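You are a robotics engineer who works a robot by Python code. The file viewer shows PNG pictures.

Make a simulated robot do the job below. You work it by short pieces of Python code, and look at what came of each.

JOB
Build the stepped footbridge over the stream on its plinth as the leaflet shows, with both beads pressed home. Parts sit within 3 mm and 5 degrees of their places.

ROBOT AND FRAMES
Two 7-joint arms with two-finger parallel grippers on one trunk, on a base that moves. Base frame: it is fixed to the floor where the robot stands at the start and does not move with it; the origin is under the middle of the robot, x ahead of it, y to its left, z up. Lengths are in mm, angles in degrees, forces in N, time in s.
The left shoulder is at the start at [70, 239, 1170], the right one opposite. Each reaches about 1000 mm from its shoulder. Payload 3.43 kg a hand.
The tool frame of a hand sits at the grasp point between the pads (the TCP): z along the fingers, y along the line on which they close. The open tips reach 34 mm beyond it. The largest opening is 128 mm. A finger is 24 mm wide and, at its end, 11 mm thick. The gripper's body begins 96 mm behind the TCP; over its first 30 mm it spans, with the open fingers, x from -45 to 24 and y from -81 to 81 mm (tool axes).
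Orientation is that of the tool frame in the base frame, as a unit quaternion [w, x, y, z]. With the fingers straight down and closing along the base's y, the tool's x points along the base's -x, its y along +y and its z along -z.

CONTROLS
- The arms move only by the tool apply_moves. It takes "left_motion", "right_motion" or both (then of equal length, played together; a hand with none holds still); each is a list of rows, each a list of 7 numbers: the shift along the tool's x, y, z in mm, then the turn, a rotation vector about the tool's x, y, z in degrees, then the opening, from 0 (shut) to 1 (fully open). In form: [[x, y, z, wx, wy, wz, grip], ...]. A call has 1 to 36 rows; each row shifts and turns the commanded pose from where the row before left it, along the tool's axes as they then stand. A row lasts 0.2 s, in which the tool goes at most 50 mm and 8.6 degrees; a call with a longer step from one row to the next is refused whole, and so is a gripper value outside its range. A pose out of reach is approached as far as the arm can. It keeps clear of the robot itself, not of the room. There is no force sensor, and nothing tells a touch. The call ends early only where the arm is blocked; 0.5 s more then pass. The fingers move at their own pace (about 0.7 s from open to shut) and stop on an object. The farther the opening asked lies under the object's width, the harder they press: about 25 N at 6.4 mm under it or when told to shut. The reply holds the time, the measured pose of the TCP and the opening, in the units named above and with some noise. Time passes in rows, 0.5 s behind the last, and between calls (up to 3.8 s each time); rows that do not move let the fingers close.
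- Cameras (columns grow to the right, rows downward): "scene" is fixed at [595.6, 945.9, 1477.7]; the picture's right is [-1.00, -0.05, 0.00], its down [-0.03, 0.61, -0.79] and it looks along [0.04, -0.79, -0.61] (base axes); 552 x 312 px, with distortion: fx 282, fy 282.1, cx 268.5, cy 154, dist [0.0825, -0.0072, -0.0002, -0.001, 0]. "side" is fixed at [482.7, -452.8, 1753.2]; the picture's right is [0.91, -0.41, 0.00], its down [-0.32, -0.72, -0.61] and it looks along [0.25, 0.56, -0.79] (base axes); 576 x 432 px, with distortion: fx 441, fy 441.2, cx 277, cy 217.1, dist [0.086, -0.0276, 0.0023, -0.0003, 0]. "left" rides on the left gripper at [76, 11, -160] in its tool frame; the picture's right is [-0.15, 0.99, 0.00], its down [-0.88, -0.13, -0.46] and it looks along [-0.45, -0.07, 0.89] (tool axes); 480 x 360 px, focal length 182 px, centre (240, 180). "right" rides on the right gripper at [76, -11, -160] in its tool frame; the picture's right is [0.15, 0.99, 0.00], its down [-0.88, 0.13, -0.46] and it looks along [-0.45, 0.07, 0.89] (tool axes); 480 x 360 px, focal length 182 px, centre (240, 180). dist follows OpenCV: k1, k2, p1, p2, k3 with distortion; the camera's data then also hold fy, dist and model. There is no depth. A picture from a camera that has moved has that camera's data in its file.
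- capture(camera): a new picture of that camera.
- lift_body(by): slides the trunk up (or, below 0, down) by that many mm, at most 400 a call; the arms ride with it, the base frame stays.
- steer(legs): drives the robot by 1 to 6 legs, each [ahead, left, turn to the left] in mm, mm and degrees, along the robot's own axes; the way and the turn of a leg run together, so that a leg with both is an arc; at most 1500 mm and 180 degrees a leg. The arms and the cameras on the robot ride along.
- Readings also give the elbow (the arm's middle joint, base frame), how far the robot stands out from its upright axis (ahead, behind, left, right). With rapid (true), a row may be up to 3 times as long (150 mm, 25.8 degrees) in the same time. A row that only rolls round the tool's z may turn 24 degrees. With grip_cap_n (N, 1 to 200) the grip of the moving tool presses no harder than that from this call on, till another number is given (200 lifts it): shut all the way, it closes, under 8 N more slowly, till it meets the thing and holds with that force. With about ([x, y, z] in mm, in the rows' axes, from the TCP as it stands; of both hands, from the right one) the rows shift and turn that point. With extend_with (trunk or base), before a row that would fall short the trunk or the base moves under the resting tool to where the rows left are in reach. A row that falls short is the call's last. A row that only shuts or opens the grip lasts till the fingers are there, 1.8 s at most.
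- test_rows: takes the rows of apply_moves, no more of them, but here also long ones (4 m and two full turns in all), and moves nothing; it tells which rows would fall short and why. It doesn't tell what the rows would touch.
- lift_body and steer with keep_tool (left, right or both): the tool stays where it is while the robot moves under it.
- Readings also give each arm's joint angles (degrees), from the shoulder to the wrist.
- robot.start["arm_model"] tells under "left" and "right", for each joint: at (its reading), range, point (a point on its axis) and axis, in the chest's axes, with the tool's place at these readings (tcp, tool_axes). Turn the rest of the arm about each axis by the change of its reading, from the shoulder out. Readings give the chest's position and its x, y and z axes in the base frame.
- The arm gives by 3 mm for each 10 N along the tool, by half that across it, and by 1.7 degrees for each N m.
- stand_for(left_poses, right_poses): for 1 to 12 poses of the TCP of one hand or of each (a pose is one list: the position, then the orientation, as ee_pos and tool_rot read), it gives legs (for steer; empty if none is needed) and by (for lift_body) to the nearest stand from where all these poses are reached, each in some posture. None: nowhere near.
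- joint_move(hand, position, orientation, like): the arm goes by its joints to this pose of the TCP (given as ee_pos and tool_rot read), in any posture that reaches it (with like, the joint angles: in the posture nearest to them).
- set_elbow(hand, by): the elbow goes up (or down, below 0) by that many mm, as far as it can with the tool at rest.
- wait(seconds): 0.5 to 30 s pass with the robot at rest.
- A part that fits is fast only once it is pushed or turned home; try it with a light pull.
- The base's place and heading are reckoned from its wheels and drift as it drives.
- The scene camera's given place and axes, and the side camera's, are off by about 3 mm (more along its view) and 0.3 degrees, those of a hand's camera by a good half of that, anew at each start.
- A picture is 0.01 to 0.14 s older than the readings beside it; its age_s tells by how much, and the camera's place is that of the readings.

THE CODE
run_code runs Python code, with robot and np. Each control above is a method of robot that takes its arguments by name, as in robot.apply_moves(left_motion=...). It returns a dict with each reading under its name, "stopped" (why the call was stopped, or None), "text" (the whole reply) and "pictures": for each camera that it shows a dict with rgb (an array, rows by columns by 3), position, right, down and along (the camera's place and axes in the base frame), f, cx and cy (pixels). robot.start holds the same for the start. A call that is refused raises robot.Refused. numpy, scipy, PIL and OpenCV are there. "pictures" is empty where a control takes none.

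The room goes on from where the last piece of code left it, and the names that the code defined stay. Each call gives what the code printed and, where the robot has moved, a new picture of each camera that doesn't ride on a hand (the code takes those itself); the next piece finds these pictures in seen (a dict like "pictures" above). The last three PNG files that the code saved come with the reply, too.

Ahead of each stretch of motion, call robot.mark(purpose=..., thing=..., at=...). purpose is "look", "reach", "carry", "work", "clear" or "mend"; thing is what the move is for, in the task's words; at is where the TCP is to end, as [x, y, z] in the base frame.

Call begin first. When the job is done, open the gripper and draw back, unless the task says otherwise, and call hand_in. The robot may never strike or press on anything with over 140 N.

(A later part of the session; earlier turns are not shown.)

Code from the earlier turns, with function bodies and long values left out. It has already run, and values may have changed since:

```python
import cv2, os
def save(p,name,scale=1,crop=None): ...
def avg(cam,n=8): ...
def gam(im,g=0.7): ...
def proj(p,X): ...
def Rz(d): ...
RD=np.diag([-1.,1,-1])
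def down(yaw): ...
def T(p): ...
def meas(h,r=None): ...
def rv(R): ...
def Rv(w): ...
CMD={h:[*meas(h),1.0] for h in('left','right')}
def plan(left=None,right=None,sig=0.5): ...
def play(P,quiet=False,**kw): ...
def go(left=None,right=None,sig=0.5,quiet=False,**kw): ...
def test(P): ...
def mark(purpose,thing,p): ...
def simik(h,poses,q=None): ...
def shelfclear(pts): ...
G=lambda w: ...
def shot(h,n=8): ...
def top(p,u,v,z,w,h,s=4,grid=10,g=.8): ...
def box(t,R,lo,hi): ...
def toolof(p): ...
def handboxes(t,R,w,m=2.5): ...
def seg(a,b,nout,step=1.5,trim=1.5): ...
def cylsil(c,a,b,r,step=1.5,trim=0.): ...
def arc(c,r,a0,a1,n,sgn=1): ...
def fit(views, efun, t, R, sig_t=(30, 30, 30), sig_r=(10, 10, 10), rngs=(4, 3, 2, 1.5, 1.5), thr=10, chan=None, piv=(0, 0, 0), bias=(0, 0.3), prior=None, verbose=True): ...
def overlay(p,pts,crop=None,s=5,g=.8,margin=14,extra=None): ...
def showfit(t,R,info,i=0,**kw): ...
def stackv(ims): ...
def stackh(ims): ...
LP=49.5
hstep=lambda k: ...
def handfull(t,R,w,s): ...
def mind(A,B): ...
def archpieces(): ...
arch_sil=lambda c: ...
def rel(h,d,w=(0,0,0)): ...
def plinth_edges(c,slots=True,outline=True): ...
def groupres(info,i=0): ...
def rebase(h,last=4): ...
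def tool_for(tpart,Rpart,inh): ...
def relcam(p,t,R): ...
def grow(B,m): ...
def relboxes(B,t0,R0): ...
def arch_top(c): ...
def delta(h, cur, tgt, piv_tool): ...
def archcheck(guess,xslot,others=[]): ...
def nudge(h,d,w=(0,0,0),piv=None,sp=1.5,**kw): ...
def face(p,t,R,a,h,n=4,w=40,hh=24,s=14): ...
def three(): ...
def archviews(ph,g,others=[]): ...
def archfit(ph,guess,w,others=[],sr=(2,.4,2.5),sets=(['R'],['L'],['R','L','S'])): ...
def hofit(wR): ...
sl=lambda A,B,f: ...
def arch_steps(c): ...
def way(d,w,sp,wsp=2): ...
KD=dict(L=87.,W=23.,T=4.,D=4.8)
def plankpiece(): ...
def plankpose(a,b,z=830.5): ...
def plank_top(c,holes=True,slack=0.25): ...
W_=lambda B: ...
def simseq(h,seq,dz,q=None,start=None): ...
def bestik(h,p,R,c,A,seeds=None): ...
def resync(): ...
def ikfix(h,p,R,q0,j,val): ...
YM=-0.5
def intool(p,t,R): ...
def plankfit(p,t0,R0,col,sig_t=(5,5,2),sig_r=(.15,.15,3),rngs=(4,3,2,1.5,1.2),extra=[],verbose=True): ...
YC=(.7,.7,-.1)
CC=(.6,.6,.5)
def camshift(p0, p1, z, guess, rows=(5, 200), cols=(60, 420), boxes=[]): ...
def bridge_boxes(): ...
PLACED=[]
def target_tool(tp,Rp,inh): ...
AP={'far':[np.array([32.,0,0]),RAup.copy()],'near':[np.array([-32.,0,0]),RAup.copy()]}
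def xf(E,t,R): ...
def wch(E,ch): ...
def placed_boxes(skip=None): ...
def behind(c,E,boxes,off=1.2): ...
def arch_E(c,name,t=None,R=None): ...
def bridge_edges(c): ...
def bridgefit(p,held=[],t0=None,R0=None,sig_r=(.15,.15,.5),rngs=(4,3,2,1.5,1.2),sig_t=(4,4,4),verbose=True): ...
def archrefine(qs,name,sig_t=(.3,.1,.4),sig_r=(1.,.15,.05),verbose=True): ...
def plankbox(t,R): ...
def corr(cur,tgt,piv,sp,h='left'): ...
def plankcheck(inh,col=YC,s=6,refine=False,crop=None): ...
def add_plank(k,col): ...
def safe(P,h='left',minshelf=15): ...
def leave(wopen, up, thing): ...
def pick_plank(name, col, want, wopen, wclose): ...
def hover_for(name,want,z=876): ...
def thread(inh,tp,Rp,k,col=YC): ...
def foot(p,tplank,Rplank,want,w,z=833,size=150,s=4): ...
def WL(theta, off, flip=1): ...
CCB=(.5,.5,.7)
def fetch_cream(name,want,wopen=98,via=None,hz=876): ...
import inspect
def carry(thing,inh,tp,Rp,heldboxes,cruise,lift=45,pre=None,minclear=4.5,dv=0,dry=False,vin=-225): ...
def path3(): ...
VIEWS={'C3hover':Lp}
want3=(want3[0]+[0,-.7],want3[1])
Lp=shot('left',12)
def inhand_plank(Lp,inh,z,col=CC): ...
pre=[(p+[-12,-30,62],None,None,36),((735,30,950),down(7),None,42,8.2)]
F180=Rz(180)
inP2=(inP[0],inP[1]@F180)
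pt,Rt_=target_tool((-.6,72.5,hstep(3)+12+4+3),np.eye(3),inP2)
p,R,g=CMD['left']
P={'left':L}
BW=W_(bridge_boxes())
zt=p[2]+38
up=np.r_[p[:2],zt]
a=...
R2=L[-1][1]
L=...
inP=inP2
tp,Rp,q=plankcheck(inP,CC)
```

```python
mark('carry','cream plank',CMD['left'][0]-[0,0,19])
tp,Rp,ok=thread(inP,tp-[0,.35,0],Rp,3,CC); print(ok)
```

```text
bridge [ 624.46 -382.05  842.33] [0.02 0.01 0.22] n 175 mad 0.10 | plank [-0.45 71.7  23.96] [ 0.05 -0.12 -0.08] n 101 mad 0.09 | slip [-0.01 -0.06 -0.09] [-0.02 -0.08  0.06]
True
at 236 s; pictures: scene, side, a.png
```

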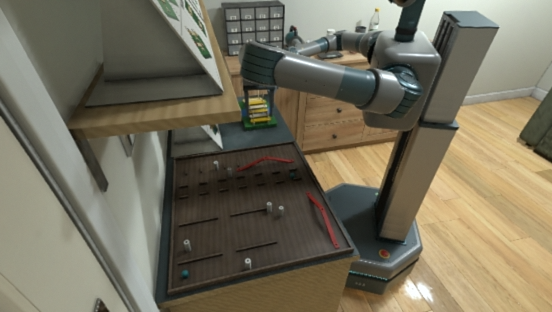

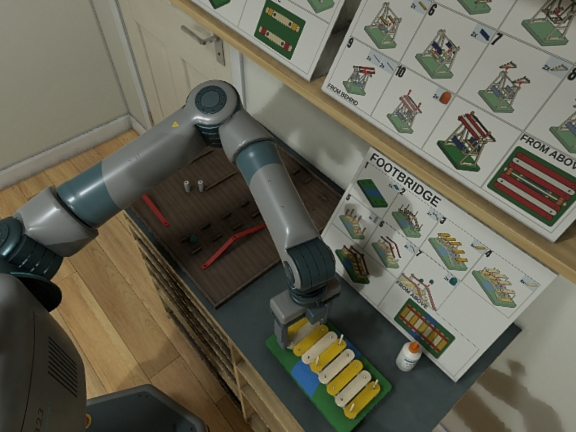

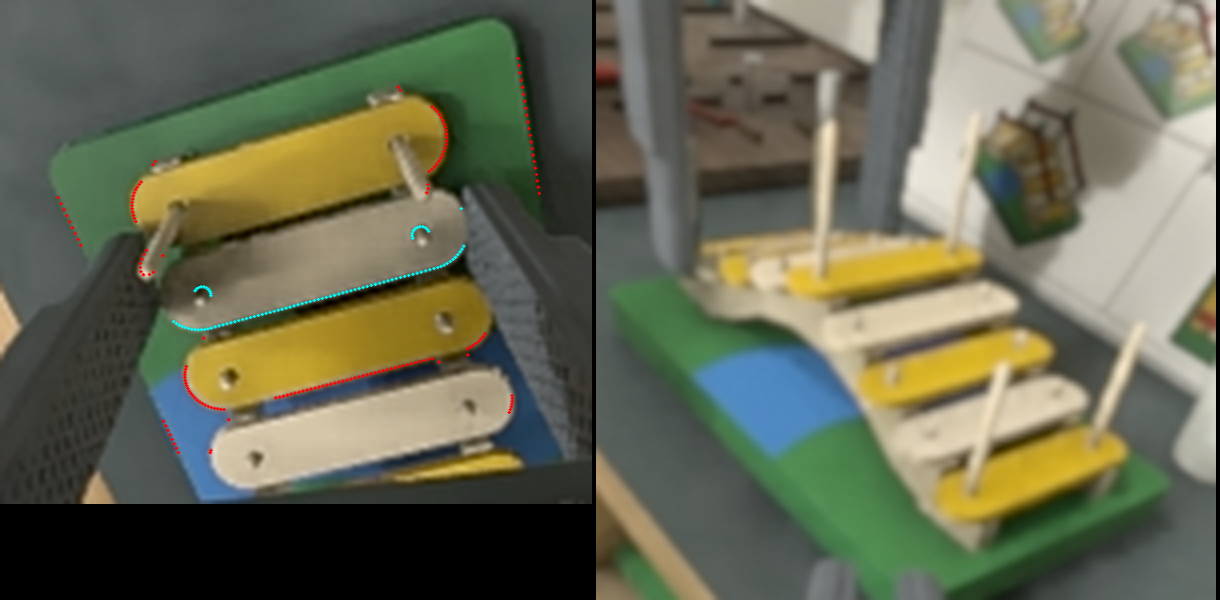

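```python
add_plank(3,CCB)
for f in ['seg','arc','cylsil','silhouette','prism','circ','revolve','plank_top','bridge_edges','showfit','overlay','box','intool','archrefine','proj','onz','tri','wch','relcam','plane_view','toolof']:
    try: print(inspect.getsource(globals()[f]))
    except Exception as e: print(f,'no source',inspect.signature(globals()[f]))
print(YC,CC,CCB,AP,KD)
```

```text
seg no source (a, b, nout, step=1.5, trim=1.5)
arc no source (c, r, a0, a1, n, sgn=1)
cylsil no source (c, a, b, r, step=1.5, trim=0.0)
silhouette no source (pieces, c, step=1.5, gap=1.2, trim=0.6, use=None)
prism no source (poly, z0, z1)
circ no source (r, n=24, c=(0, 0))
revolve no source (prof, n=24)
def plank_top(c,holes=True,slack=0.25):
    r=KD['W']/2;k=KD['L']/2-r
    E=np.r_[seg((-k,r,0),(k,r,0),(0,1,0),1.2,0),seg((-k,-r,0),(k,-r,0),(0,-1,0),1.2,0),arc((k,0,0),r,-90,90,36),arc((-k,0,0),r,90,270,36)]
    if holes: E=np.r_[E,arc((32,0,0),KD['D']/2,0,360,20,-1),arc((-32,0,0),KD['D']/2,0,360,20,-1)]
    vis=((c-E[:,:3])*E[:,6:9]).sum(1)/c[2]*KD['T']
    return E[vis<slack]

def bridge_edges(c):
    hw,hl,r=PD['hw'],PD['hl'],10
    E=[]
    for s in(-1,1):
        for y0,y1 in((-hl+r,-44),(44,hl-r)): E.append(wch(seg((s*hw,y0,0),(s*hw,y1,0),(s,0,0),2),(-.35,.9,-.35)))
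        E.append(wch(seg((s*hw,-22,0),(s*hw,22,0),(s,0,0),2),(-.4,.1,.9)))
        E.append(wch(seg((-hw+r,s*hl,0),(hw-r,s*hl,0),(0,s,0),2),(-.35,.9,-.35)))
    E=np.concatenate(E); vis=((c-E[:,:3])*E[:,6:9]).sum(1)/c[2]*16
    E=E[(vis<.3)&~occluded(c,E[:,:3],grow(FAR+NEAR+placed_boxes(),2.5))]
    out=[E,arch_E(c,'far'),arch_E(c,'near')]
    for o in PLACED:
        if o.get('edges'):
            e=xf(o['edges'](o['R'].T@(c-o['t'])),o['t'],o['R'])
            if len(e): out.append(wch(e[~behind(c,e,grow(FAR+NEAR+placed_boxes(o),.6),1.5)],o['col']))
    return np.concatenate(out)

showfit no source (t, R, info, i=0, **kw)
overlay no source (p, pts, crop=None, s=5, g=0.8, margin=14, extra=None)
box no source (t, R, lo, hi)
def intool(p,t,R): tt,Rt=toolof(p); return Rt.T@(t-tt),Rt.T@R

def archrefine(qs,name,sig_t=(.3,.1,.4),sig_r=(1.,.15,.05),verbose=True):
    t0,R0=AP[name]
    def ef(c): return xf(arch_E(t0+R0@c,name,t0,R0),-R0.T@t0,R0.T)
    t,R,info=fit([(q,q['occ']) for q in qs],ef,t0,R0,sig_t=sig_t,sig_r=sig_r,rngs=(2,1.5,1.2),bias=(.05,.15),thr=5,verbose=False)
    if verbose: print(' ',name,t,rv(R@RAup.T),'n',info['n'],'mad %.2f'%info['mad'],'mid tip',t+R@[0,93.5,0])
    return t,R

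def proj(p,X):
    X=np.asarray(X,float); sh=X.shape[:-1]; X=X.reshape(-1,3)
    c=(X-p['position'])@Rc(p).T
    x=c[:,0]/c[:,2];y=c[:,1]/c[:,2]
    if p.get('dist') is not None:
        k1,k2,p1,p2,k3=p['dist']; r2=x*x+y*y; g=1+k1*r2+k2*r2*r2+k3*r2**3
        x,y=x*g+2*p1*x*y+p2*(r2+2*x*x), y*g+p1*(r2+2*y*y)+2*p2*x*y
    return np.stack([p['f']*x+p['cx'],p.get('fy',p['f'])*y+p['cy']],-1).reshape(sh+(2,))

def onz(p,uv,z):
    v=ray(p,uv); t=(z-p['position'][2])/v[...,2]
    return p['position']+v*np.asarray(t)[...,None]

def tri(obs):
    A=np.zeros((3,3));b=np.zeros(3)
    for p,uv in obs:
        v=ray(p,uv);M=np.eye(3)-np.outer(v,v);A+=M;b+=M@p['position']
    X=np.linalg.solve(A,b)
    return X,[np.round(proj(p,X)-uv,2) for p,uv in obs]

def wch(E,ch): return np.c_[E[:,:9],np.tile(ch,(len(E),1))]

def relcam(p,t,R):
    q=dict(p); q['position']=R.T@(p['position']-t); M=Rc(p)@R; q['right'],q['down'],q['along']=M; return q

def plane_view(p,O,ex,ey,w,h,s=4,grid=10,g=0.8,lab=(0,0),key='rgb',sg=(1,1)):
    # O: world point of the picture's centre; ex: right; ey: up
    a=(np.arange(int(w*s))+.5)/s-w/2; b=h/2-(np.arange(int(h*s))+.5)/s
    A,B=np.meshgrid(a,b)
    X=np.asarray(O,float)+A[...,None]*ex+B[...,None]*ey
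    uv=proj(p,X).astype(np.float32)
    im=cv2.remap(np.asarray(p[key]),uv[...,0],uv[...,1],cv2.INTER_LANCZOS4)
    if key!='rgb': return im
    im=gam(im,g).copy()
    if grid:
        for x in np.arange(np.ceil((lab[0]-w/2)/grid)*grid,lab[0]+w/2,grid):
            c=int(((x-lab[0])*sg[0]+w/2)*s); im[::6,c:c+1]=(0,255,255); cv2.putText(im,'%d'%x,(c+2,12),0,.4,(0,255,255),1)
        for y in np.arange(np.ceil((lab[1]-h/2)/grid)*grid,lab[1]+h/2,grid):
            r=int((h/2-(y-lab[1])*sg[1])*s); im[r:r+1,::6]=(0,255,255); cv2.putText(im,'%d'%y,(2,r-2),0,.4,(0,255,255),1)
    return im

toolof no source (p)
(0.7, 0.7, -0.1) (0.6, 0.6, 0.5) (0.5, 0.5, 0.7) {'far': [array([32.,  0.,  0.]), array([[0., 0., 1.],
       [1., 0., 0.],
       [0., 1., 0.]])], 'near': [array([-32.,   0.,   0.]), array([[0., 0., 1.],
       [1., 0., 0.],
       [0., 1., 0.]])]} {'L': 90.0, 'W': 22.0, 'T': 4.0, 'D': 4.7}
at 236 s; pictures: none, as the robot has not moved
```

```python
print(seg((0,0,0),(3,0,0),(0,1,0),1.5,0)); print(arc((0,0,0),5,0,90,2)); print(cylsil(np.array([100,0,200.]),np.array([0,0,0.]),np.array([0,0,-3.]),7))
SD={'R':7.,'H':34.,'D':4.7}
WH=(.58,.58,.58)
def sleeve_edges(c,hole=True,bottom=True):
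    R_,H=SD['R'],SD['H']; az=np.degrees(np.arctan2(c[1],c[0])); dh=np.hypot(c[0],c[1])
    b=np.degrees(np.arccos(min(R_/max(dh,1e-6),1)))
    E=[arc((0,0,0),R_,az+b,az+360-b,30)]
    if hole: E.append(arc((0,0,0),SD['D']/2,0,360,14,-1))
    if dh>R_+2:
        E.append(cylsil(c,np.array([0,0,-1.]),np.array([0,0,-H+1]),R_,1.2))
        if bottom: E.append(arc((0,0,-H),R_,az-b,az+b,24))
    return np.concatenate(E)
V=[VIEWS['C3hover'],VIEWS['C3grip']]
ims=[]
for p_ in V:
    uv=proj(p_,[937,262,845]); print(uv); u0,v0=uv.astype(int)
    ims.append(cv2.resize(gam(p_['rgb'],.9)[v0-30:v0+30,u0-35:u0+35],None,fx=9,fy=9,interpolation=cv2.INTER_CUBIC))
save(stackh(ims),'a.png')
for R_ in (6.5,7,7.5):
  for H in (30,32,34,36):
    SD.update(R=R_,H=H); o=[]
    for p_ in V:
        t,R,info=fit([(p_,[])],sleeve_edges,np.array([935,263,826.5+H]),np.eye(3),sig_t=(6,6,.3),sig_r=(.1,.1,.1),chan=WH,rngs=(5,4,3,2,1.5),bias=(.05,.05),verbose=False)
        o.append('%s n%d mad %.2f b %.2f'%(t,info['n'],info['mad'],info['bias']))
    print(R_,H,*o)
```

```text
[[0.75 0.   0.   1.   0.   0.   0.   1.   0.  ]
 [2.25 0.   0.   1.   0.   0.   0.   1.   0.  ]]
[[ 4.62  1.91  0.   -0.38  0.92  0.    0.92  0.38  0.  ]
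 [ 1.91  4.62  0.   -0.92  0.38  0.    0.38  0.92  0.  ]]
[[ 0.   -7.   -0.75  0.    0.   -1.    0.   -1.    0.  ]
 [ 0.   -7.   -2.25  0.    0.   -1.    0.   -1.    0.  ]
 [ 0.    7.   -0.75  0.    0.   -1.   -0.    1.   -0.  ]
 [ 0.    7.   -2.25  0.    0.   -1.   -0.    1.   -0.  ]]
[173.59  86.48]
[166.43  84.45]
6.5 30 [935.96 264.28 856.54] n114 mad 0.14 b 0.07 [937.23 264.28 856.54] n113 mad 0.18 b 0.06
6.5 32 [935.25 264.29 858.53] n118 mad 0.15 b 0.06 [936.39 264.31 858.54] n118 mad 0.21 b 0.06
6.5 34 [934.72 264.3  860.45] n120 mad 0.13 b 0.03 [935.75 264.34 860.46] n120 mad 0.14 b 0.03
6.5 36 [934.03 264.32 862.42] n124 mad 0.16 b 0.02 [934.98 264.37 862.41] n124 mad 0.16 b 0.01
7 30 [935.64 264.49 856.45] n114 mad 0.30 b 0.01 [936.91 264.58 856.46] n114 mad 0.30 b 0.02
7 32 [935.14 264.55 858.4 ] n118 mad 0.29 b -0.01 [936.2  264.64 858.4 ] n118 mad 0.25 b 0.00
7 34 [934.42 264.71 860.41] n118 mad 0.40 b 0.01 [935.39 264.8  860.43] n96 mad 0.23 b 0.02
7 36 [933.6  264.83 862.45] n96 mad 0.29 b 0.02 [934.48 264.88 862.46] n84 mad 0.18 b 0.03
7.5 30 [935.45 265.17 856.47] n81 mad 0.15 b 0.04 [936.62 265.16 856.47] n81 mad 0.23 b 0.04
7.5 32 [934.83 265.27 858.47] n78 mad 0.19 b 0.04 [935.98 265.27 858.46] n77 mad 0.17 b 0.04
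7.5 34 [934.03 265.33 860.48] n70 mad 0.16 b 0.04 [936.4  263.14 860.48] n62 mad 0.30 b 0.04
7.5 36 [933.27 265.41 862.49] n65 mad 0.15 b 0.04 [936.91 263.23 862.5 ] n60 mad 0.30 b 0.05
at 236 s; pictures: a.png
```

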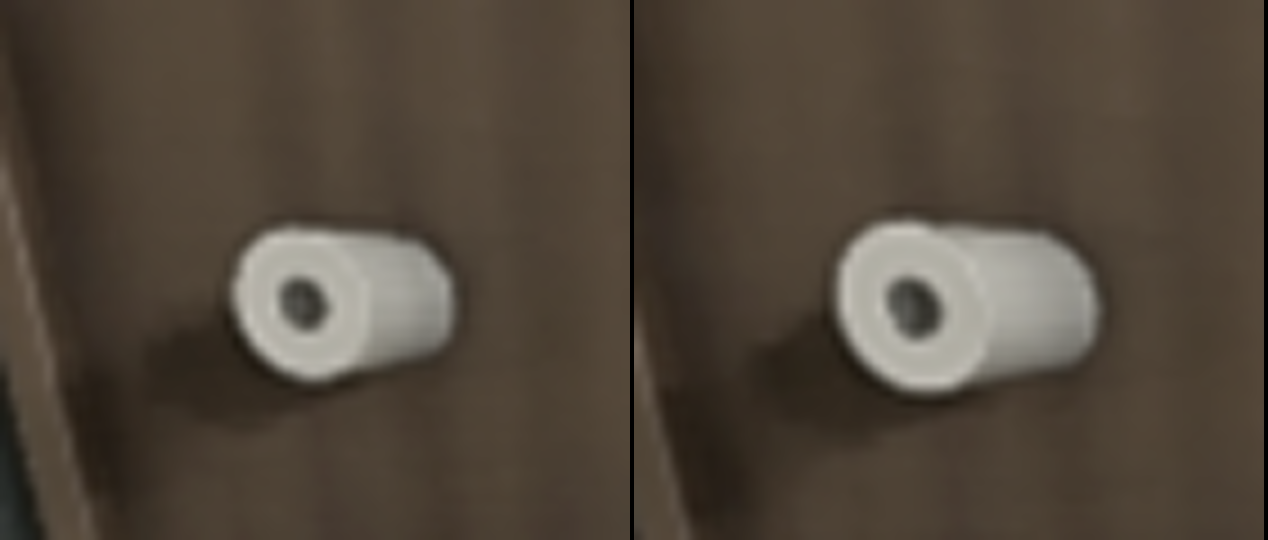

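```python
for R_ in (6.3,6.5,6.7):
  for H in (33,34,35):
    SD.update(R=R_,H=H); o=[]
    for p_ in V:
        t,R,info=fit([(p_,[])],sleeve_edges,np.array([935,264,826.5+H]),np.eye(3),sig_t=(6,6,.3),sig_r=(.1,.1,.1),chan=WH,rngs=(4,3,2,1.5),bias=(.05,.05),verbose=False)
        o.append('%s n%d mad %.3f b %.2f'%(t,info['n'],info['mad'],info['bias']))
    print(R_,H,*o)
SD.update(R=6.5,H=34); ims=[]
for p_ in V:
    t,R,info=fit([(p_,[])],sleeve_edges,np.array([935,264,860.5]),np.eye(3),sig_t=(6,6,.3),sig_r=(.1,.1,.1),chan=WH,rngs=(4,3,2,1.5),bias=(.05,.05),verbose=False)
    ims.append(showfit(t,R,info,s=12,margin=8))
S=T(avg('side',16)); C=T(avg('scene',16))
SL={'S1':(937,262),'S2':(795,352),'S3':(703,188),'S4':(673.5,212),'S5':(795,4),'S6':(836,-41)}
row=[]
for n,xy in SL.items():
    t,R,info=fit([(C,[])],lambda c:sleeve_edges(c,False),np.r_[xy,860.5],np.eye(3),sig_t=(6,6,.3),sig_r=(.1,.1,.1),chan=WH,rngs=(2.5,2,1.5),bias=(.05,.1),verbose=False)
    print(n,t,info['n'],'%.2f'%info['mad']); row.append(showfit(t,R,info,s=7,margin=8))
save(stackv([stackh(ims),stackh(row)]),'a.png')
save(top(C,750,120,826.5,520,470,2,20),'b.png')
```

```text
6.3 33 [934.94 264.23 859.58] n118 mad 0.146 b 0.09 [936.   264.2  859.59] n118 mad 0.179 b 0.09
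6.3 34 [934.71 264.24 860.54] n120 mad 0.136 b 0.08 [935.71 264.22 860.54] n120 mad 0.110 b 0.07
6.3 35 [934.48 264.25 861.5 ] n122 mad 0.141 b 0.06 [935.48 264.24 861.48] n122 mad 0.152 b 0.05
6.5 33 [934.97 264.3  859.5 ] n118 mad 0.111 b 0.05 [936.03 264.33 859.52] n118 mad 0.140 b 0.05
6.5 34 [934.72 264.3  860.45] n120 mad 0.126 b 0.03 [935.75 264.34 860.46] n120 mad 0.135 b 0.03
6.5 35 [934.41 264.31 861.42] n122 mad 0.168 b 0.02 [935.41 264.36 861.42] n122 mad 0.143 b 0.02
6.7 33 [934.96 264.35 859.41] n118 mad 0.156 b 0.01 [936.05 264.4  859.41] n118 mad 0.153 b 0.01
6.7 34 [934.66 264.36 860.39] n120 mad 0.201 b -0.00 [935.72 264.42 860.37] n120 mad 0.202 b -0.01
6.7 35 [934.28 264.38 861.38] n122 mad 0.236 b -0.00 [935.29 264.46 861.37] n122 mad 0.235 b -0.01
S1 [936.92 262.87 860.5 ] 98 0.07
S2 [795.14 352.63 860.5 ] 82 0.11
S3 [702.75 188.35 860.5 ] 92 0.09
S4 [672.95 211.14 860.5 ] 59 0.08
S5 [796.31   3.84 860.5 ] 96 0.14
S6 [837.2  -42.75 860.51] 68 0.06
at 236 s; pictures: a.png, b.png
```

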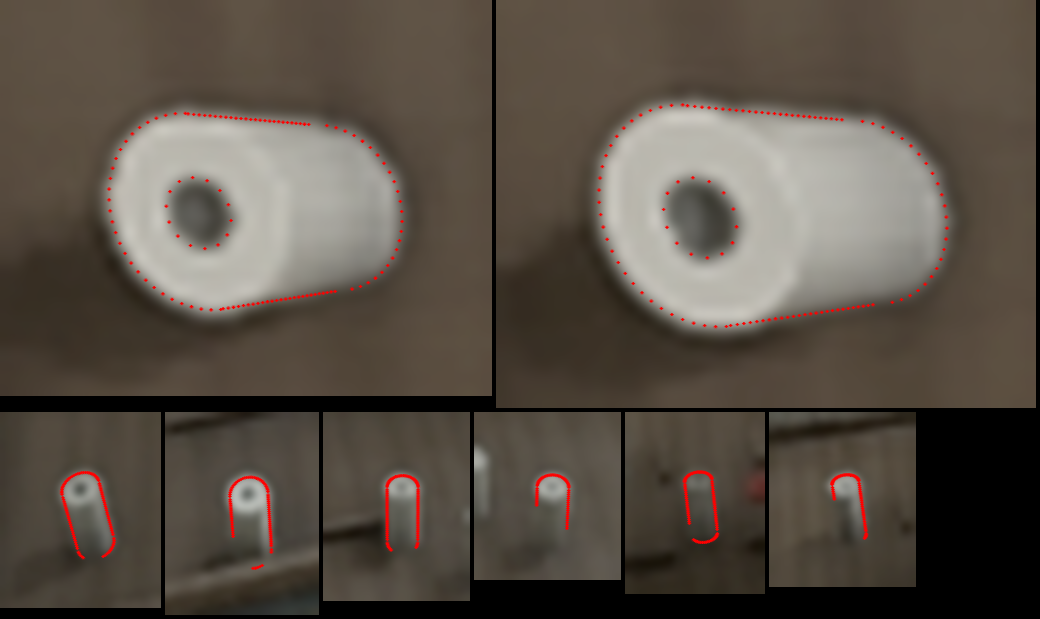

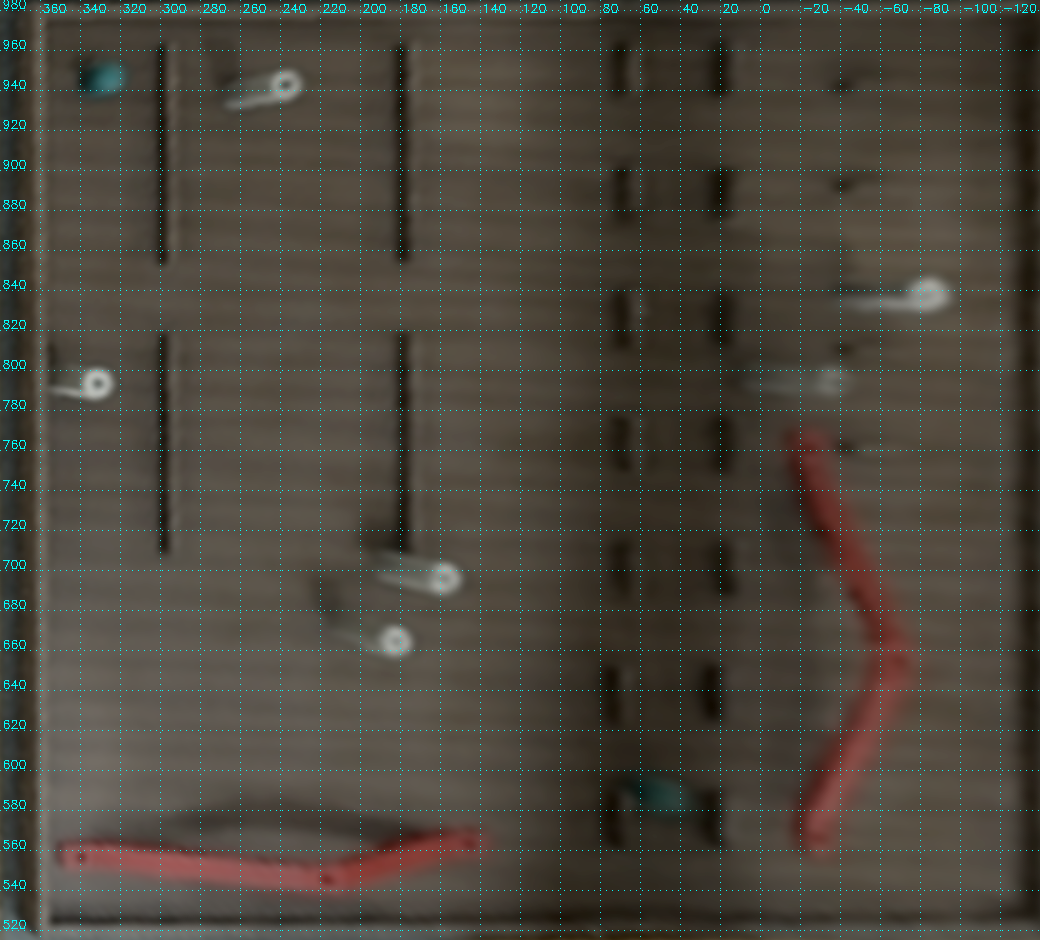

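```python
SD.update(R=6.5,H=33.8)
ZS=860.4   # sleeve top on the tray
def sleevebox(t,R): return [box(t,R,(-6.5,-6.5,-SD['H']),(6.5,6.5,0))]
def sleeves_fixed(names):
    C=T(avg('scene',12)); out={}; row=[]
    for n in names:
        t,R,info=fit([(C,[])],lambda c:sleeve_edges(c,False),np.r_[SL[n],ZS],np.eye(3),sig_t=(6,6,.3),sig_r=(.1,.1,.1),chan=WH,rngs=(2.5,2,1.5),bias=(.05,.1),verbose=False)
        out[n]=t; print(n,t,info['n'],'%.2f'%info['mad']); row.append(showfit(t,R,info,s=6,margin=10))
    save(stackh(row),'b.png'); return out
SL={'S1':(936.9,262.9),'S2':(795.1,352.6),'S3':(702.8,188.4),'S4':(673,211.3),'S5':(796,3.8),'S6':(836.5,-42.5)}
OFFC=np.array([-1.8,1.0,0])
def reach_sleeve(n,W,zc=945,wopen=30,u0=None):
    g=np.r_[SL[n],875.]+OFFC+[0,-YM*0,0]; p=W[-1][0] if W else CMD['left'][0]
    d=np.r_[g[:2]-[623,-240],0]; d/=np.linalg.norm(d)
    return W+[((p[0] if u0 is None else u0,-240,max(zc,min(p[2],960))),None,None),(g+[0,0,62]-d*25,down(0),G(wopen)),(g+[0,0,38],None,None,26),(g+[0,0,10],None,None,16),(g,None,None,8)],g
p=CMD['left'][0]
for n in SL:
    W,g=reach_sleeve(n,[(p+[0,0,10],None,G(103),14),(p+[0,0,40],None,None,30)])
    P=plan(left=W); o=simik('left',P['left']); print(n,len(o),o[-1][0].round(),'elbow',o[-1][1][3].round(),'shelf %.0f'%min(shelfclear(x[1]) for x in o),'q4max %.0f'%max(x[0][3] for x in o))
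```

```text
S1 24 [ 110.   67. -121.   59.  103.  -84.   15.] elbow [ 603.  319. 1139.] shelf 33 q4max 116
S2 24 [ 127.   93. -120.   86.   88.  -96.   20.] elbow [ 467.  436. 1077.] shelf 40 q4max 122
S3 23 [ 128.   93. -123.  118.   91.  -95.   52.] elbow [ 470.  435. 1078.] shelf 58 q4max 126
S4 23 [ 130.   99. -121.  122.   90. -101.   51.] elbow [ 437.  449. 1050.] shelf 58 q4max 129
S5 23 [ 117.   61. -124.  103.  101.  -78.   64.] elbow [ 618.  286. 1176.] shelf 38 q4max 115
S6 23 [ 114.   53. -122.   93.  104.  -76.   61.] elbow [ 647.  230. 1184.] shelf 23 q4max 114
at 236 s; pictures: none, as the robot has not moved
```

```python
def sleevefit(p,t0,R0=np.eye(3),sig_t=(5,5,.4),sig_r=(.15,.15,.1),rngs=(5,4,3,2,1.5,1.2),extra=[],bottom=True,m=.3):
    return fit([(p,handboxes(*toolof(p),p['w'],m)+extra)],lambda c:sleeve_edges(c,True,bottom),t0,R0,sig_t=sig_t,sig_r=sig_r,chan=WH,rngs=rngs,bias=(.04,.06),verbose=False)
def look_sleeve(t0):
    Lp=shot('left',8); t,R,info=sleevefit(Lp,t0); a,B=intool(Lp,t,R)
    print('sleeve',t,'in tool',a,'n',info['n'],'mad %.2f'%info['mad']); save(showfit(t,R,info,s=8,margin=28),'a.png'); return Lp,t,a,info
sleeves_fixed(['S3','S4'])
W,g=reach_sleeve('S3',leave(103,42,'cream plank'))
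P=plan(left=W)
ds=[mind(handboxes(a,Ra,g_*128,0),W_(bridge_boxes())) for a,Ra,g_ in P['left'] if a[1]<-200]; print(np.round(ds,1))
if min(ds[2:])>4 and safe(P):
    mark('reach','white sleeve',g); play(P)
    Lp,t,a,info=look_sleeve(np.r_[g[:2],ZS])
```

```text
S3 [702.73 188.27 860.4 ] 92 0.09
S4 [672.92 211.06 860.4 ] 60 0.08
[ 4.2  4.9 14.8 16.2 40.3 70.6]
left t 242.2 n 24 cmd [701.  189.4 875. ] meas-cmd [ 0.97 -0.01  2.  ] rot [-0.08  0.24 -0.09] w 30.4 elbow [ 473.  441. 1080.] q [122.4, 92.5, -116.5, 119.0, 91.8, -95.7, 52.9] chest z 1087.0
sleeve [700.01 191.06 860.36] in tool [ 0.92  1.94 16.95] n 106 mad 0.14
at 242 s; pictures: scene, side, b.png, a.png
```

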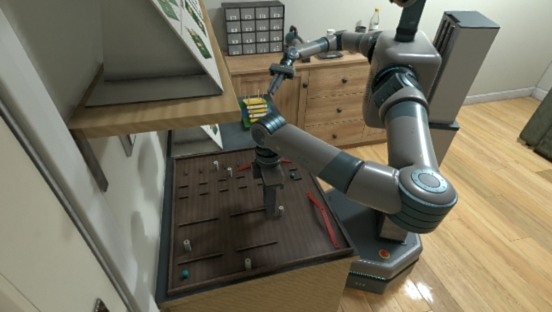

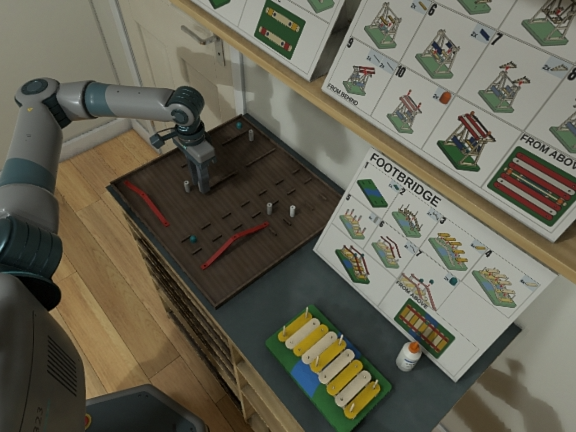

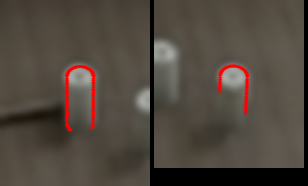

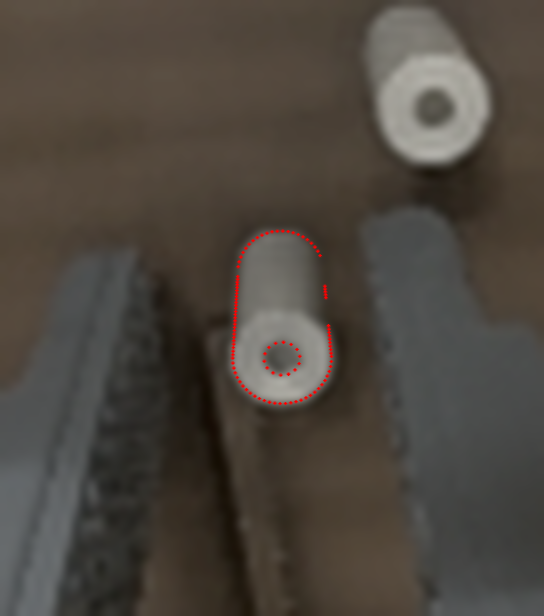

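```python
t4,_,i4=sleevefit(Lp,np.r_[SL['S4'],ZS]+OFFC); print('S4 hand',t4,i4['n'],i4['mad'])
def close_on(a,wclose,wmid,h='left',dz=0):
    p1,R1=rel(h,(0,a[1]-YM,dz)); L=[]
    if abs(a[1]-YM)>.6 or abs(dz)>.5: L+=[(p1,R1,G(wmid))]
    else: p1,R1=CMD[h][:2]
    L+=[(p1,R1,G(wclose))]; r=play({h:L},quiet=True); print('closed t',r['time_s'],'w',r[h+'_width']); return r
def held_sleeve(a):
    Lp=shot('left',12); tt,Rt=toolof(Lp)
    t,R,info=sleevefit(Lp,tt+Rt@np.array([a[0],YM,a[2]]),sig_t=(3,1.5,.3),sig_r=(.2,.6,.1),rngs=(3,2,1.5,1.2),m=0)
    inh=intool(Lp,t,R); print('held',inh[0],'tilt',rv(inh[1]@RD),'n',info['n'],'mad %.2f'%info['mad'],'sd',info['sd'][:6]); save(showfit(t,R,info,s=8,margin=28),'a.png'); return inh
close_on(a,8.5,22); inS=held_sleeve(a)
```

```text
S4 hand [670.27 214.   860.39] 120 0.08314598512209395
closed t 242.9 w 12.5
held [ 0.39 -0.61 16.96] tilt [-0.13 -0.48 -0.22] n 57 mad 0.09 sd [0.23 0.21 0.3  0.19 0.46 0.1 ]
at 243 s; pictures: scene, side, a.png
```

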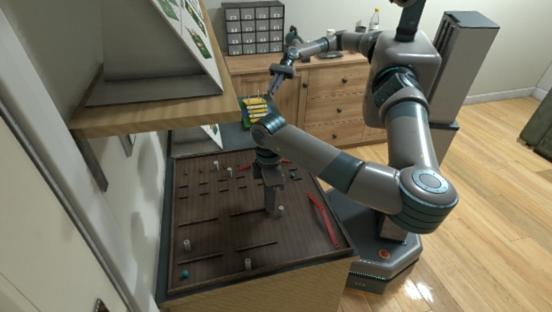

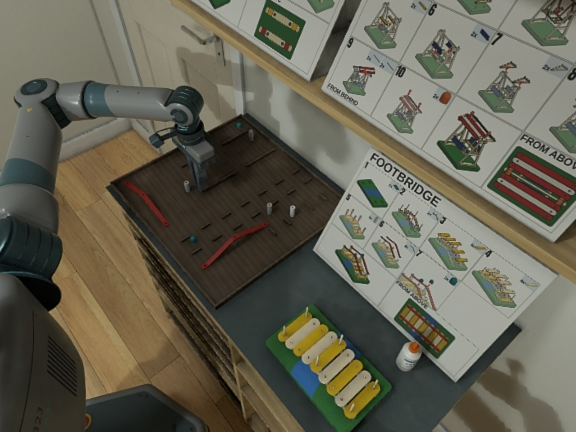

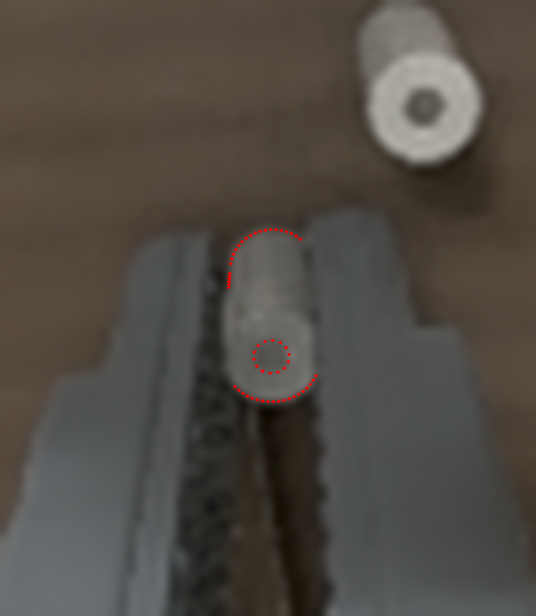

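```python
def pin_tip(x,k): return np.array([x,24.*k,hstep(k)+LP])
def sleevecheck(inh,x,k,refine=True):
    Lh=shot('left',10); tt,Rt=toolof(Lh); pw=(tt+Rt@inh[0],Rt@inh[1])
    q=bridgefit(Lh,grow(sleevebox(*pw),2),verbose=False); tb_,Rb_,ib=q['info']
    tp,Rp=Rb_.T@(pw[0]-tb_),Rb_.T@pw[1]; bot=tp-Rp[:,2]*SD['H']
    t,R,info=fit([(Lh,handboxes(tt,Rt,Lh['w'],0))],lambda c:sleeve_edges(c)[:44],*pw,sig_t=(1,.5,.3),sig_r=(.1,.1,.1),chan=WH,rngs=(2,1.5,1.2),bias=(.04,.06),thr=4,verbose=False)
    print('bridge',tb_,rv(Rb_),'n',ib['n'],'mad %.2f'%ib['mad'],'| top',tp,'tilt',rv(Rp)[:2],'bottom-tip',bot-pin_tip(x,k),'| slip',intool(Lh,t,R)[0]-inh[0],'n',info['n'])
    if refine: archrefine([q],'far' if x>0 else 'near')
    c=pw[1].T@(Lh['position']-pw[0]); E=sleeve_edges(c)[:,:3]@pw[1].T+pw[0]
    uv=proj(Lh,pw[0]).astype(int); Rx=shot('right',8)
    crop=(max(uv[0]-45,0),uv[1]-60,uv[0]+45,uv[1]+30)
    z=cv2.resize(gam(Lh['rgb'],.8)[crop[1]:crop[3],crop[0]:crop[2]],None,fx=7,fy=7,interpolation=cv2.INTER_CUBIC)
    for u_,v_ in proj(Lh,E[::2]): cv2.circle(z,(int((u_-crop[0]+.5)*7),int((v_-crop[1]+.5)*7)),1,(0,255,255),-1)
    for zz in (0,-5,-10,-20,-30,-45):
        u_,v_=proj(q,pin_tip(x,k)+[0,0,zz]); cv2.circle(z,(int((u_-crop[0]+.5)*7),int((v_-crop[1]+.5)*7)),2,(255,0,0),-1)
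    save(stackh([overlay(Lh,[ib['M'][0][1]@Rb_.T+tb_],s=3),z,cv2.resize(gam(Rx['rgb'],.8)[10:160,170:325],None,fx=4,fy=4,interpolation=cv2.INTER_CUBIC)]),'a.png')
    return tp,Rp,q
def carry_sleeve(inh,x,k):
    return carry('white sleeve',inh,pin_tip(x,k)+[0,0,SD['H']+4.5],np.eye(3),sleevebox,1000 if k<4 else 972,lift=46,minclear=3.5)
if carry_sleeve(inS,32,-4): tp,Rp,q=sleevecheck(inS,32,-4)
```

```text
clearance [np.float64(7.7942286340598885), np.float64(7.7942286340598885)] rows 24
left t 249.0 n 24 cmd [ 656.42 -478.45  960.26] meas-cmd [ 0.39 -0.02  1.84] rot [ 0.09 -0.01  0.08] w 12.3 elbow [ 626. -136. 1223.] q [109.6, 1.5, -105.0, 69.1, 113.9, -83.9, 89.8] chest z 1085.5
bridge [ 624.84 -384.49  842.36] [0.11 0.04 0.11] n 795 mad 0.17 | top [ 32.6  -94.34 103.11] tilt [-0.04 -0.  ] bottom-tip [0.61 1.63 7.81] | slip [0.12 0.1  0.01] n 32
  far [32.    0.13  0.01] [-0.   -0.25 -0.01] n 38 mad 0.17 mid tip [31.6   0.13 93.51]
at 249 s; pictures: scene, side, a.png
```

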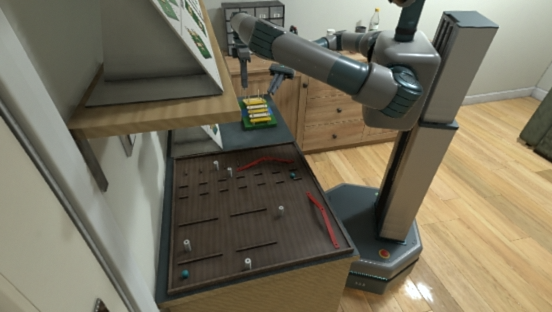

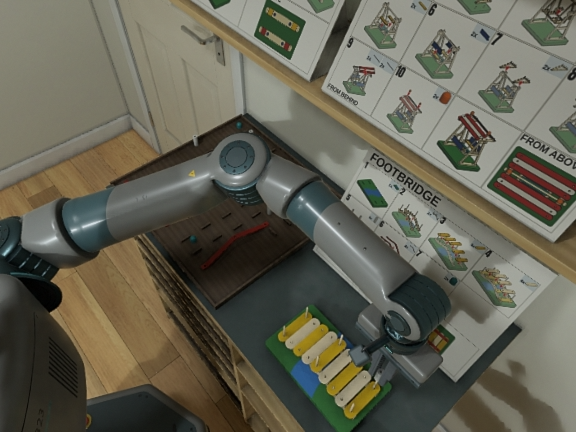

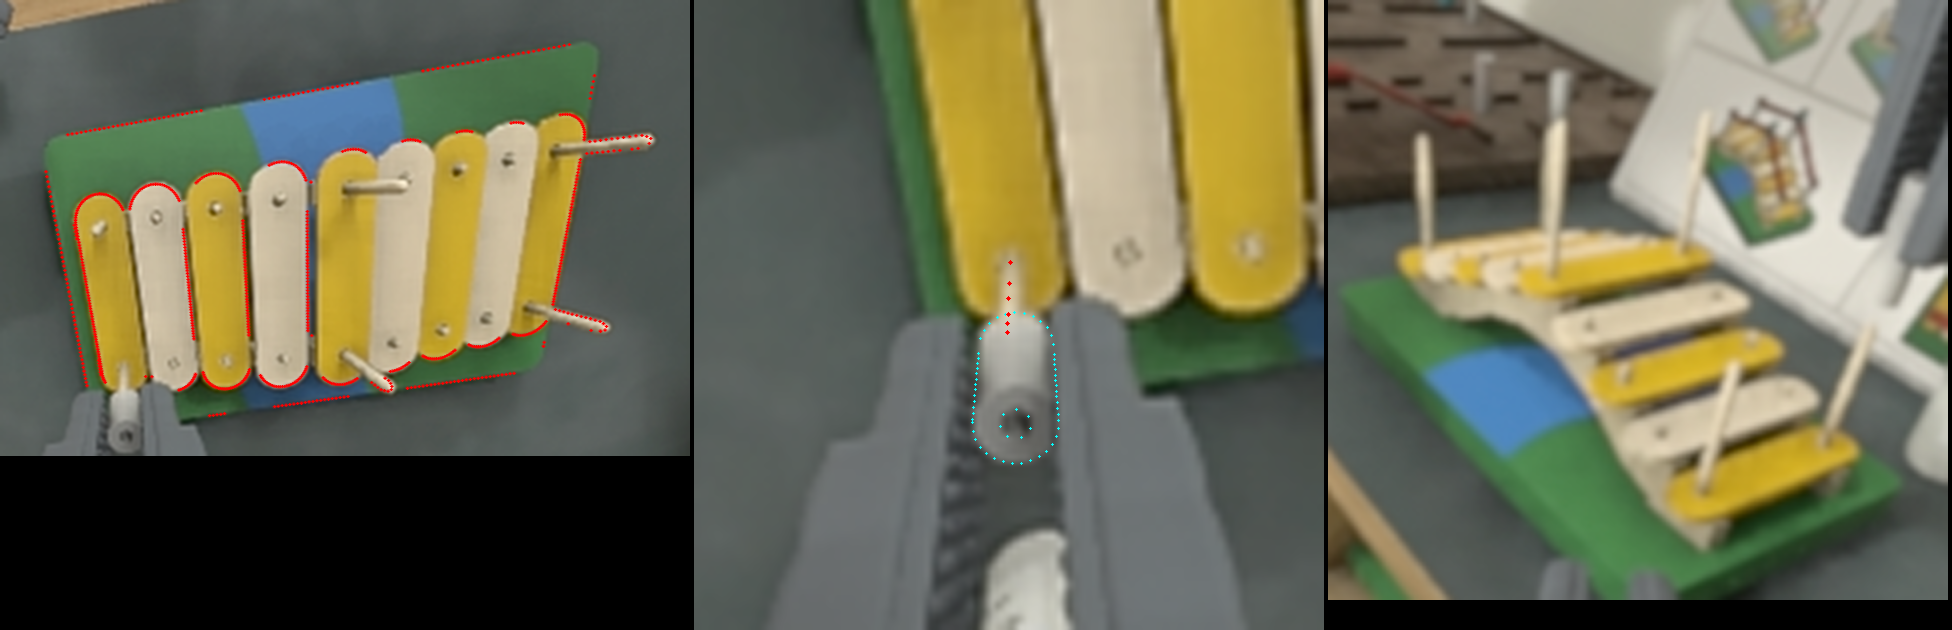

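```python
def sleeve_engage(inh,tp,Rp,x,k,depth=6,bias=(0,0)):
    I=np.eye(3); tip=pin_tip(x,k)+np.r_[bias,0]; w=rv(Rp); cur=(tp,Rv(np.r_[w[:2],0]) if np.abs(w[:2]).max()>.35 else I)
    z0=tip[2]+SD['H']
    go(left=[corr(cur,(np.r_[tip[:2],min(z0+3.5,tp[2]-.5)],I),inh[0],2.5),corr(cur,(np.r_[tip[:2],z0-depth],I),inh[0],2.5)],sig=.25,quiet=True)
    return sleevecheck(inh,x,k)
tp,Rp,q=sleeve_engage(inS,tp,Rp,32,-4)
```

```text
bridge [ 623.02 -384.84  841.48] [0.13 0.04 0.24] n 777 mad 0.17 | top [ 31.55 -96.39  90.28] tilt [0.02 0.03] bottom-tip [-0.46 -0.37 -5.02] | slip [0.1  0.09 0.01] n 32
  far [32.    0.07  0.01] [-0.   -0.69 -0.05] n 40 mad 0.21 mid tip [30.88  0.07 93.5 ]
at 251 s; pictures: scene, side, a.png
```

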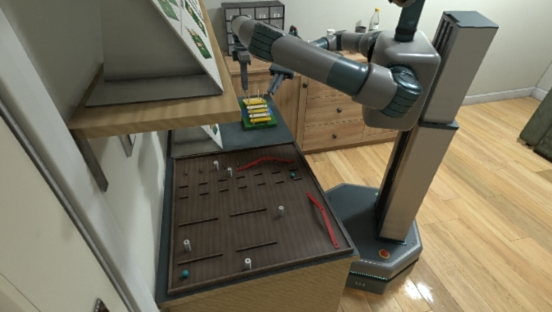

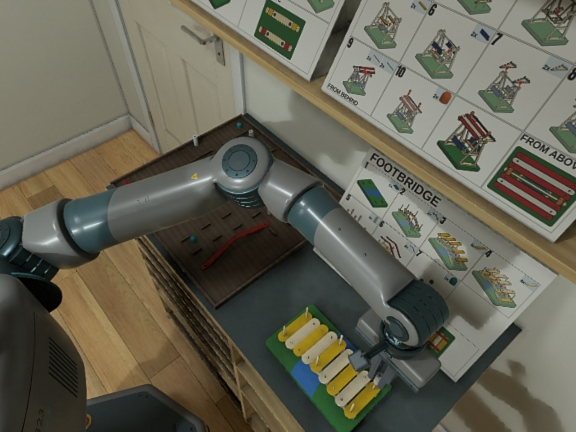

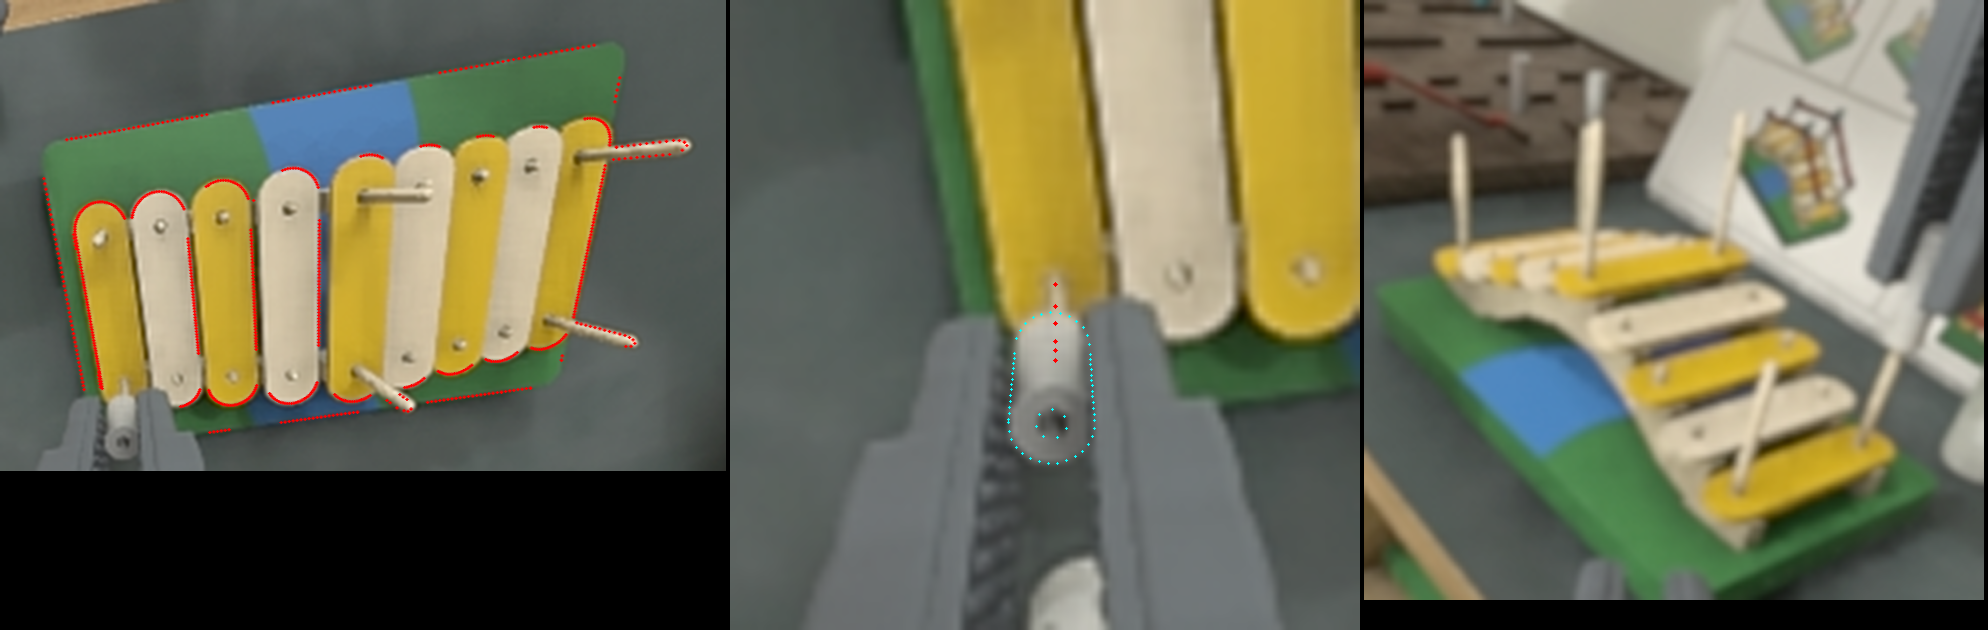

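```python
def sleeve_down(inh,tp,x,k,bias=(0,0)):
    I=np.eye(3); tip=pin_tip(x,k); zs=hstep(k)+4+SD['H']; xy=(tip[:2]+bias)*.8+tp[:2]*.2; cur=(tp,I)
    go(left=[corr(cur,(np.r_[xy,tp[2]-6],I),inh[0],6),corr(cur,(np.r_[xy,zs+5],I),inh[0],9),corr(cur,(np.r_[xy,zs-.2],I),inh[0],3.5)],sig=.3,quiet=True)
    return sleevecheck(inh,x,k)
tp,Rp,q=sleeve_down(inS,tp,32,-4,(.2,0))
```

```text
bridge [ 623.32 -384.39  840.98] [0.07 0.09 0.14] n 759 mad 0.18 | top [ 32.21 -96.65  49.88] tilt [ 0.04 -0.07] bottom-tip [  0.25  -0.62 -45.42] | slip [ 0.26 -0.11  0.01] n 26
  far [32.06  0.16  0.01] [-0.01 -0.14  0.01] n 53 mad 0.22 mid tip [31.82  0.16 93.51]
at 252 s; pictures: scene, side
```

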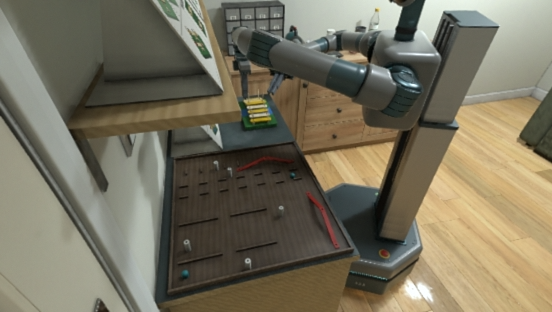

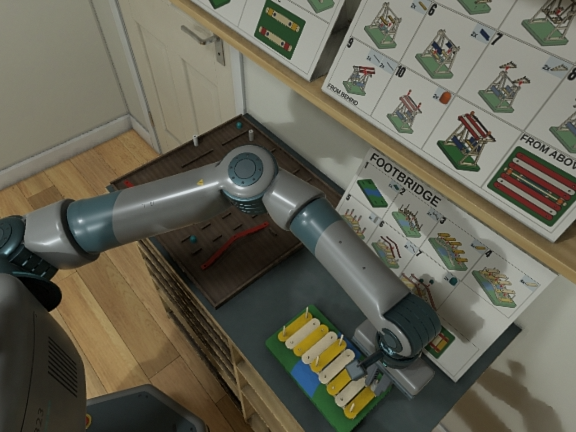

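```python
def add_sleeve(x,k):
    t=np.array([x,24.*k,hstep(k)+4+SD['H']]); PLACED.append(dict(name='sleeve%d_%d'%(x,k),t=t,R=np.eye(3),boxes=sleevebox(t,np.eye(3)),edges=None,col=WH))
def next_sleeve(n,k_from,hand_xy=None):
    p=CMD['left'][0]; zc=984 if k_from<=0 else 952
    g=np.r_[SL[n],875.]+OFFC
    if hand_xy is not None: g[:2]=hand_xy
    g[1]-=YM
    mark('clear','white sleeve',np.r_[p[:2],zc]); go(left=[(p+[0,0,.6],None,G(27),3)],sig=.1,quiet=True)
    W=[(p+[0,0,8],None,None,12),(p+[0,0,38],None,None,26)]
    if k_from==-4: W+=[(np.r_[p[0],p[1]+25,zc-4],None,None),(np.r_[p[0],-390,zc+2],None,None)]
    else: W+=[(np.r_[p[0],p[1]+6,max(zc,p[2]+46)],None,None,32)]
    d=np.r_[g[:2]-[p[0],-240],0]; d/=np.linalg.norm(d)
    W+=[((p[0]+8*d[0],-255,min(zc,975)),None,None),(g+[0,0,62]-d*25,down(0),G(30)),(g+[0,0,38],None,None,26),(g+[0,0,10],None,None,16),(g,None,None,8)]
    P=plan(left=W); BW=W_(bridge_boxes())
    ds=[[mind(handboxes(a,Ra,g_*128,0),BW) for a,Ra,g_ in X['left'] if a[1]<-200] for X in (P,plan(left=W,sig=1.))]; print(np.round(ds[0],1),'%.1f'%min(ds[1]))
    if min(ds[0][2:])>4 and safe(P):
        mark('reach','white sleeve',g); play(P); return look_sleeve(np.r_[g[:2],ZS])
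add_sleeve(32,-4); sleeves_fixed(['S4','S2'])
o=next_sleeve('S4',-4,t4[:2]+[0,-.3])
```

```text
S4 [672.94 211.07 860.4 ] 59 0.07
S2 [795.12 352.56 860.4 ] 82 0.11
[ 3.2  6.2 11.8 36.4 13.  13.3 29.7 40.3 38.2 64.3] 2.2
left t 259.1 n 25 cmd [670.27 214.2  875.  ] meas-cmd [ 1.52 -0.46  1.9 ] rot [-0.06  0.36 -0.2 ] w 28.9 elbow [ 439.  455. 1058.] q [120.5, 98.3, -111.3, 122.7, 91.5, -99.8, 51.3] chest z 1082.0
sleeve [671.05 212.95 860.37] in tool [ 0.33 -0.55 17.2 ] n 115 mad 0.09
at 259 s; pictures: scene, side, b.png, a.png
```

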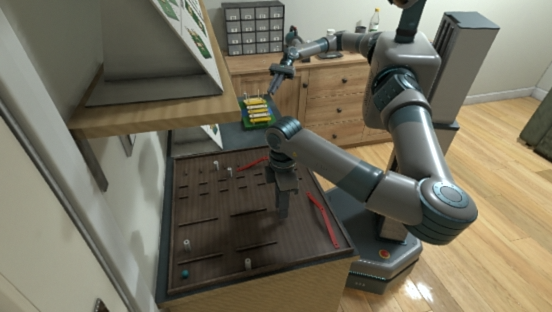

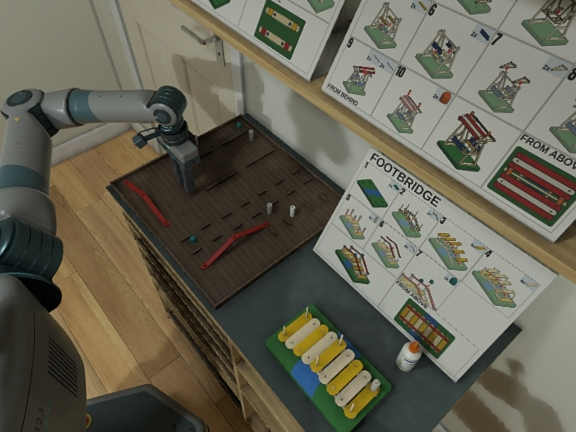

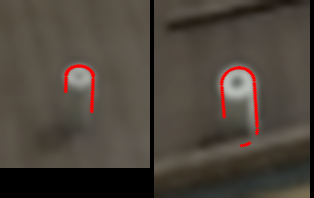

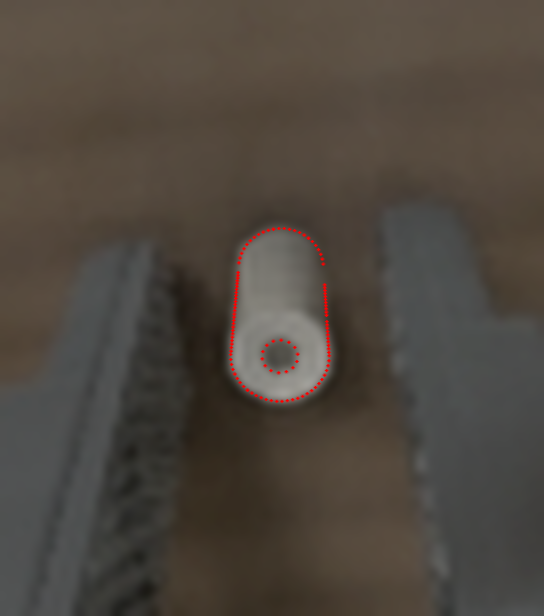

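```python
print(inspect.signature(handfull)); 
Lp,t,a,info=o
close_on(a,8.5,22); inS=held_sleeve(a)
pr,Rr=meas('right'); print(pr,Rr, shot('right',1)['position'])
pt,Rt_=target_tool(np.array([-32,-96,49.8]),np.eye(3),inS)
try: print(mind(handfull(pt,Rt_,27),handfull(pr,Rr,10)),mind(handfull(pt+[0,0,50],Rt_,27),handfull(pr,Rr,10)))
except Exception as e: print(e)
```

```text
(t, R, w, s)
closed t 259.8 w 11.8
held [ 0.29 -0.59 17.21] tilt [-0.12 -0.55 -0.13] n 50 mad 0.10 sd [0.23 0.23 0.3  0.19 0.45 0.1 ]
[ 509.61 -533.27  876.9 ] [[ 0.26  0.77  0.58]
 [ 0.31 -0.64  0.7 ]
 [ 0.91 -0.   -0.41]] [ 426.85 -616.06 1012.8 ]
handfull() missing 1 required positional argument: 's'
at 260 s; pictures: scene, side, a.png
```

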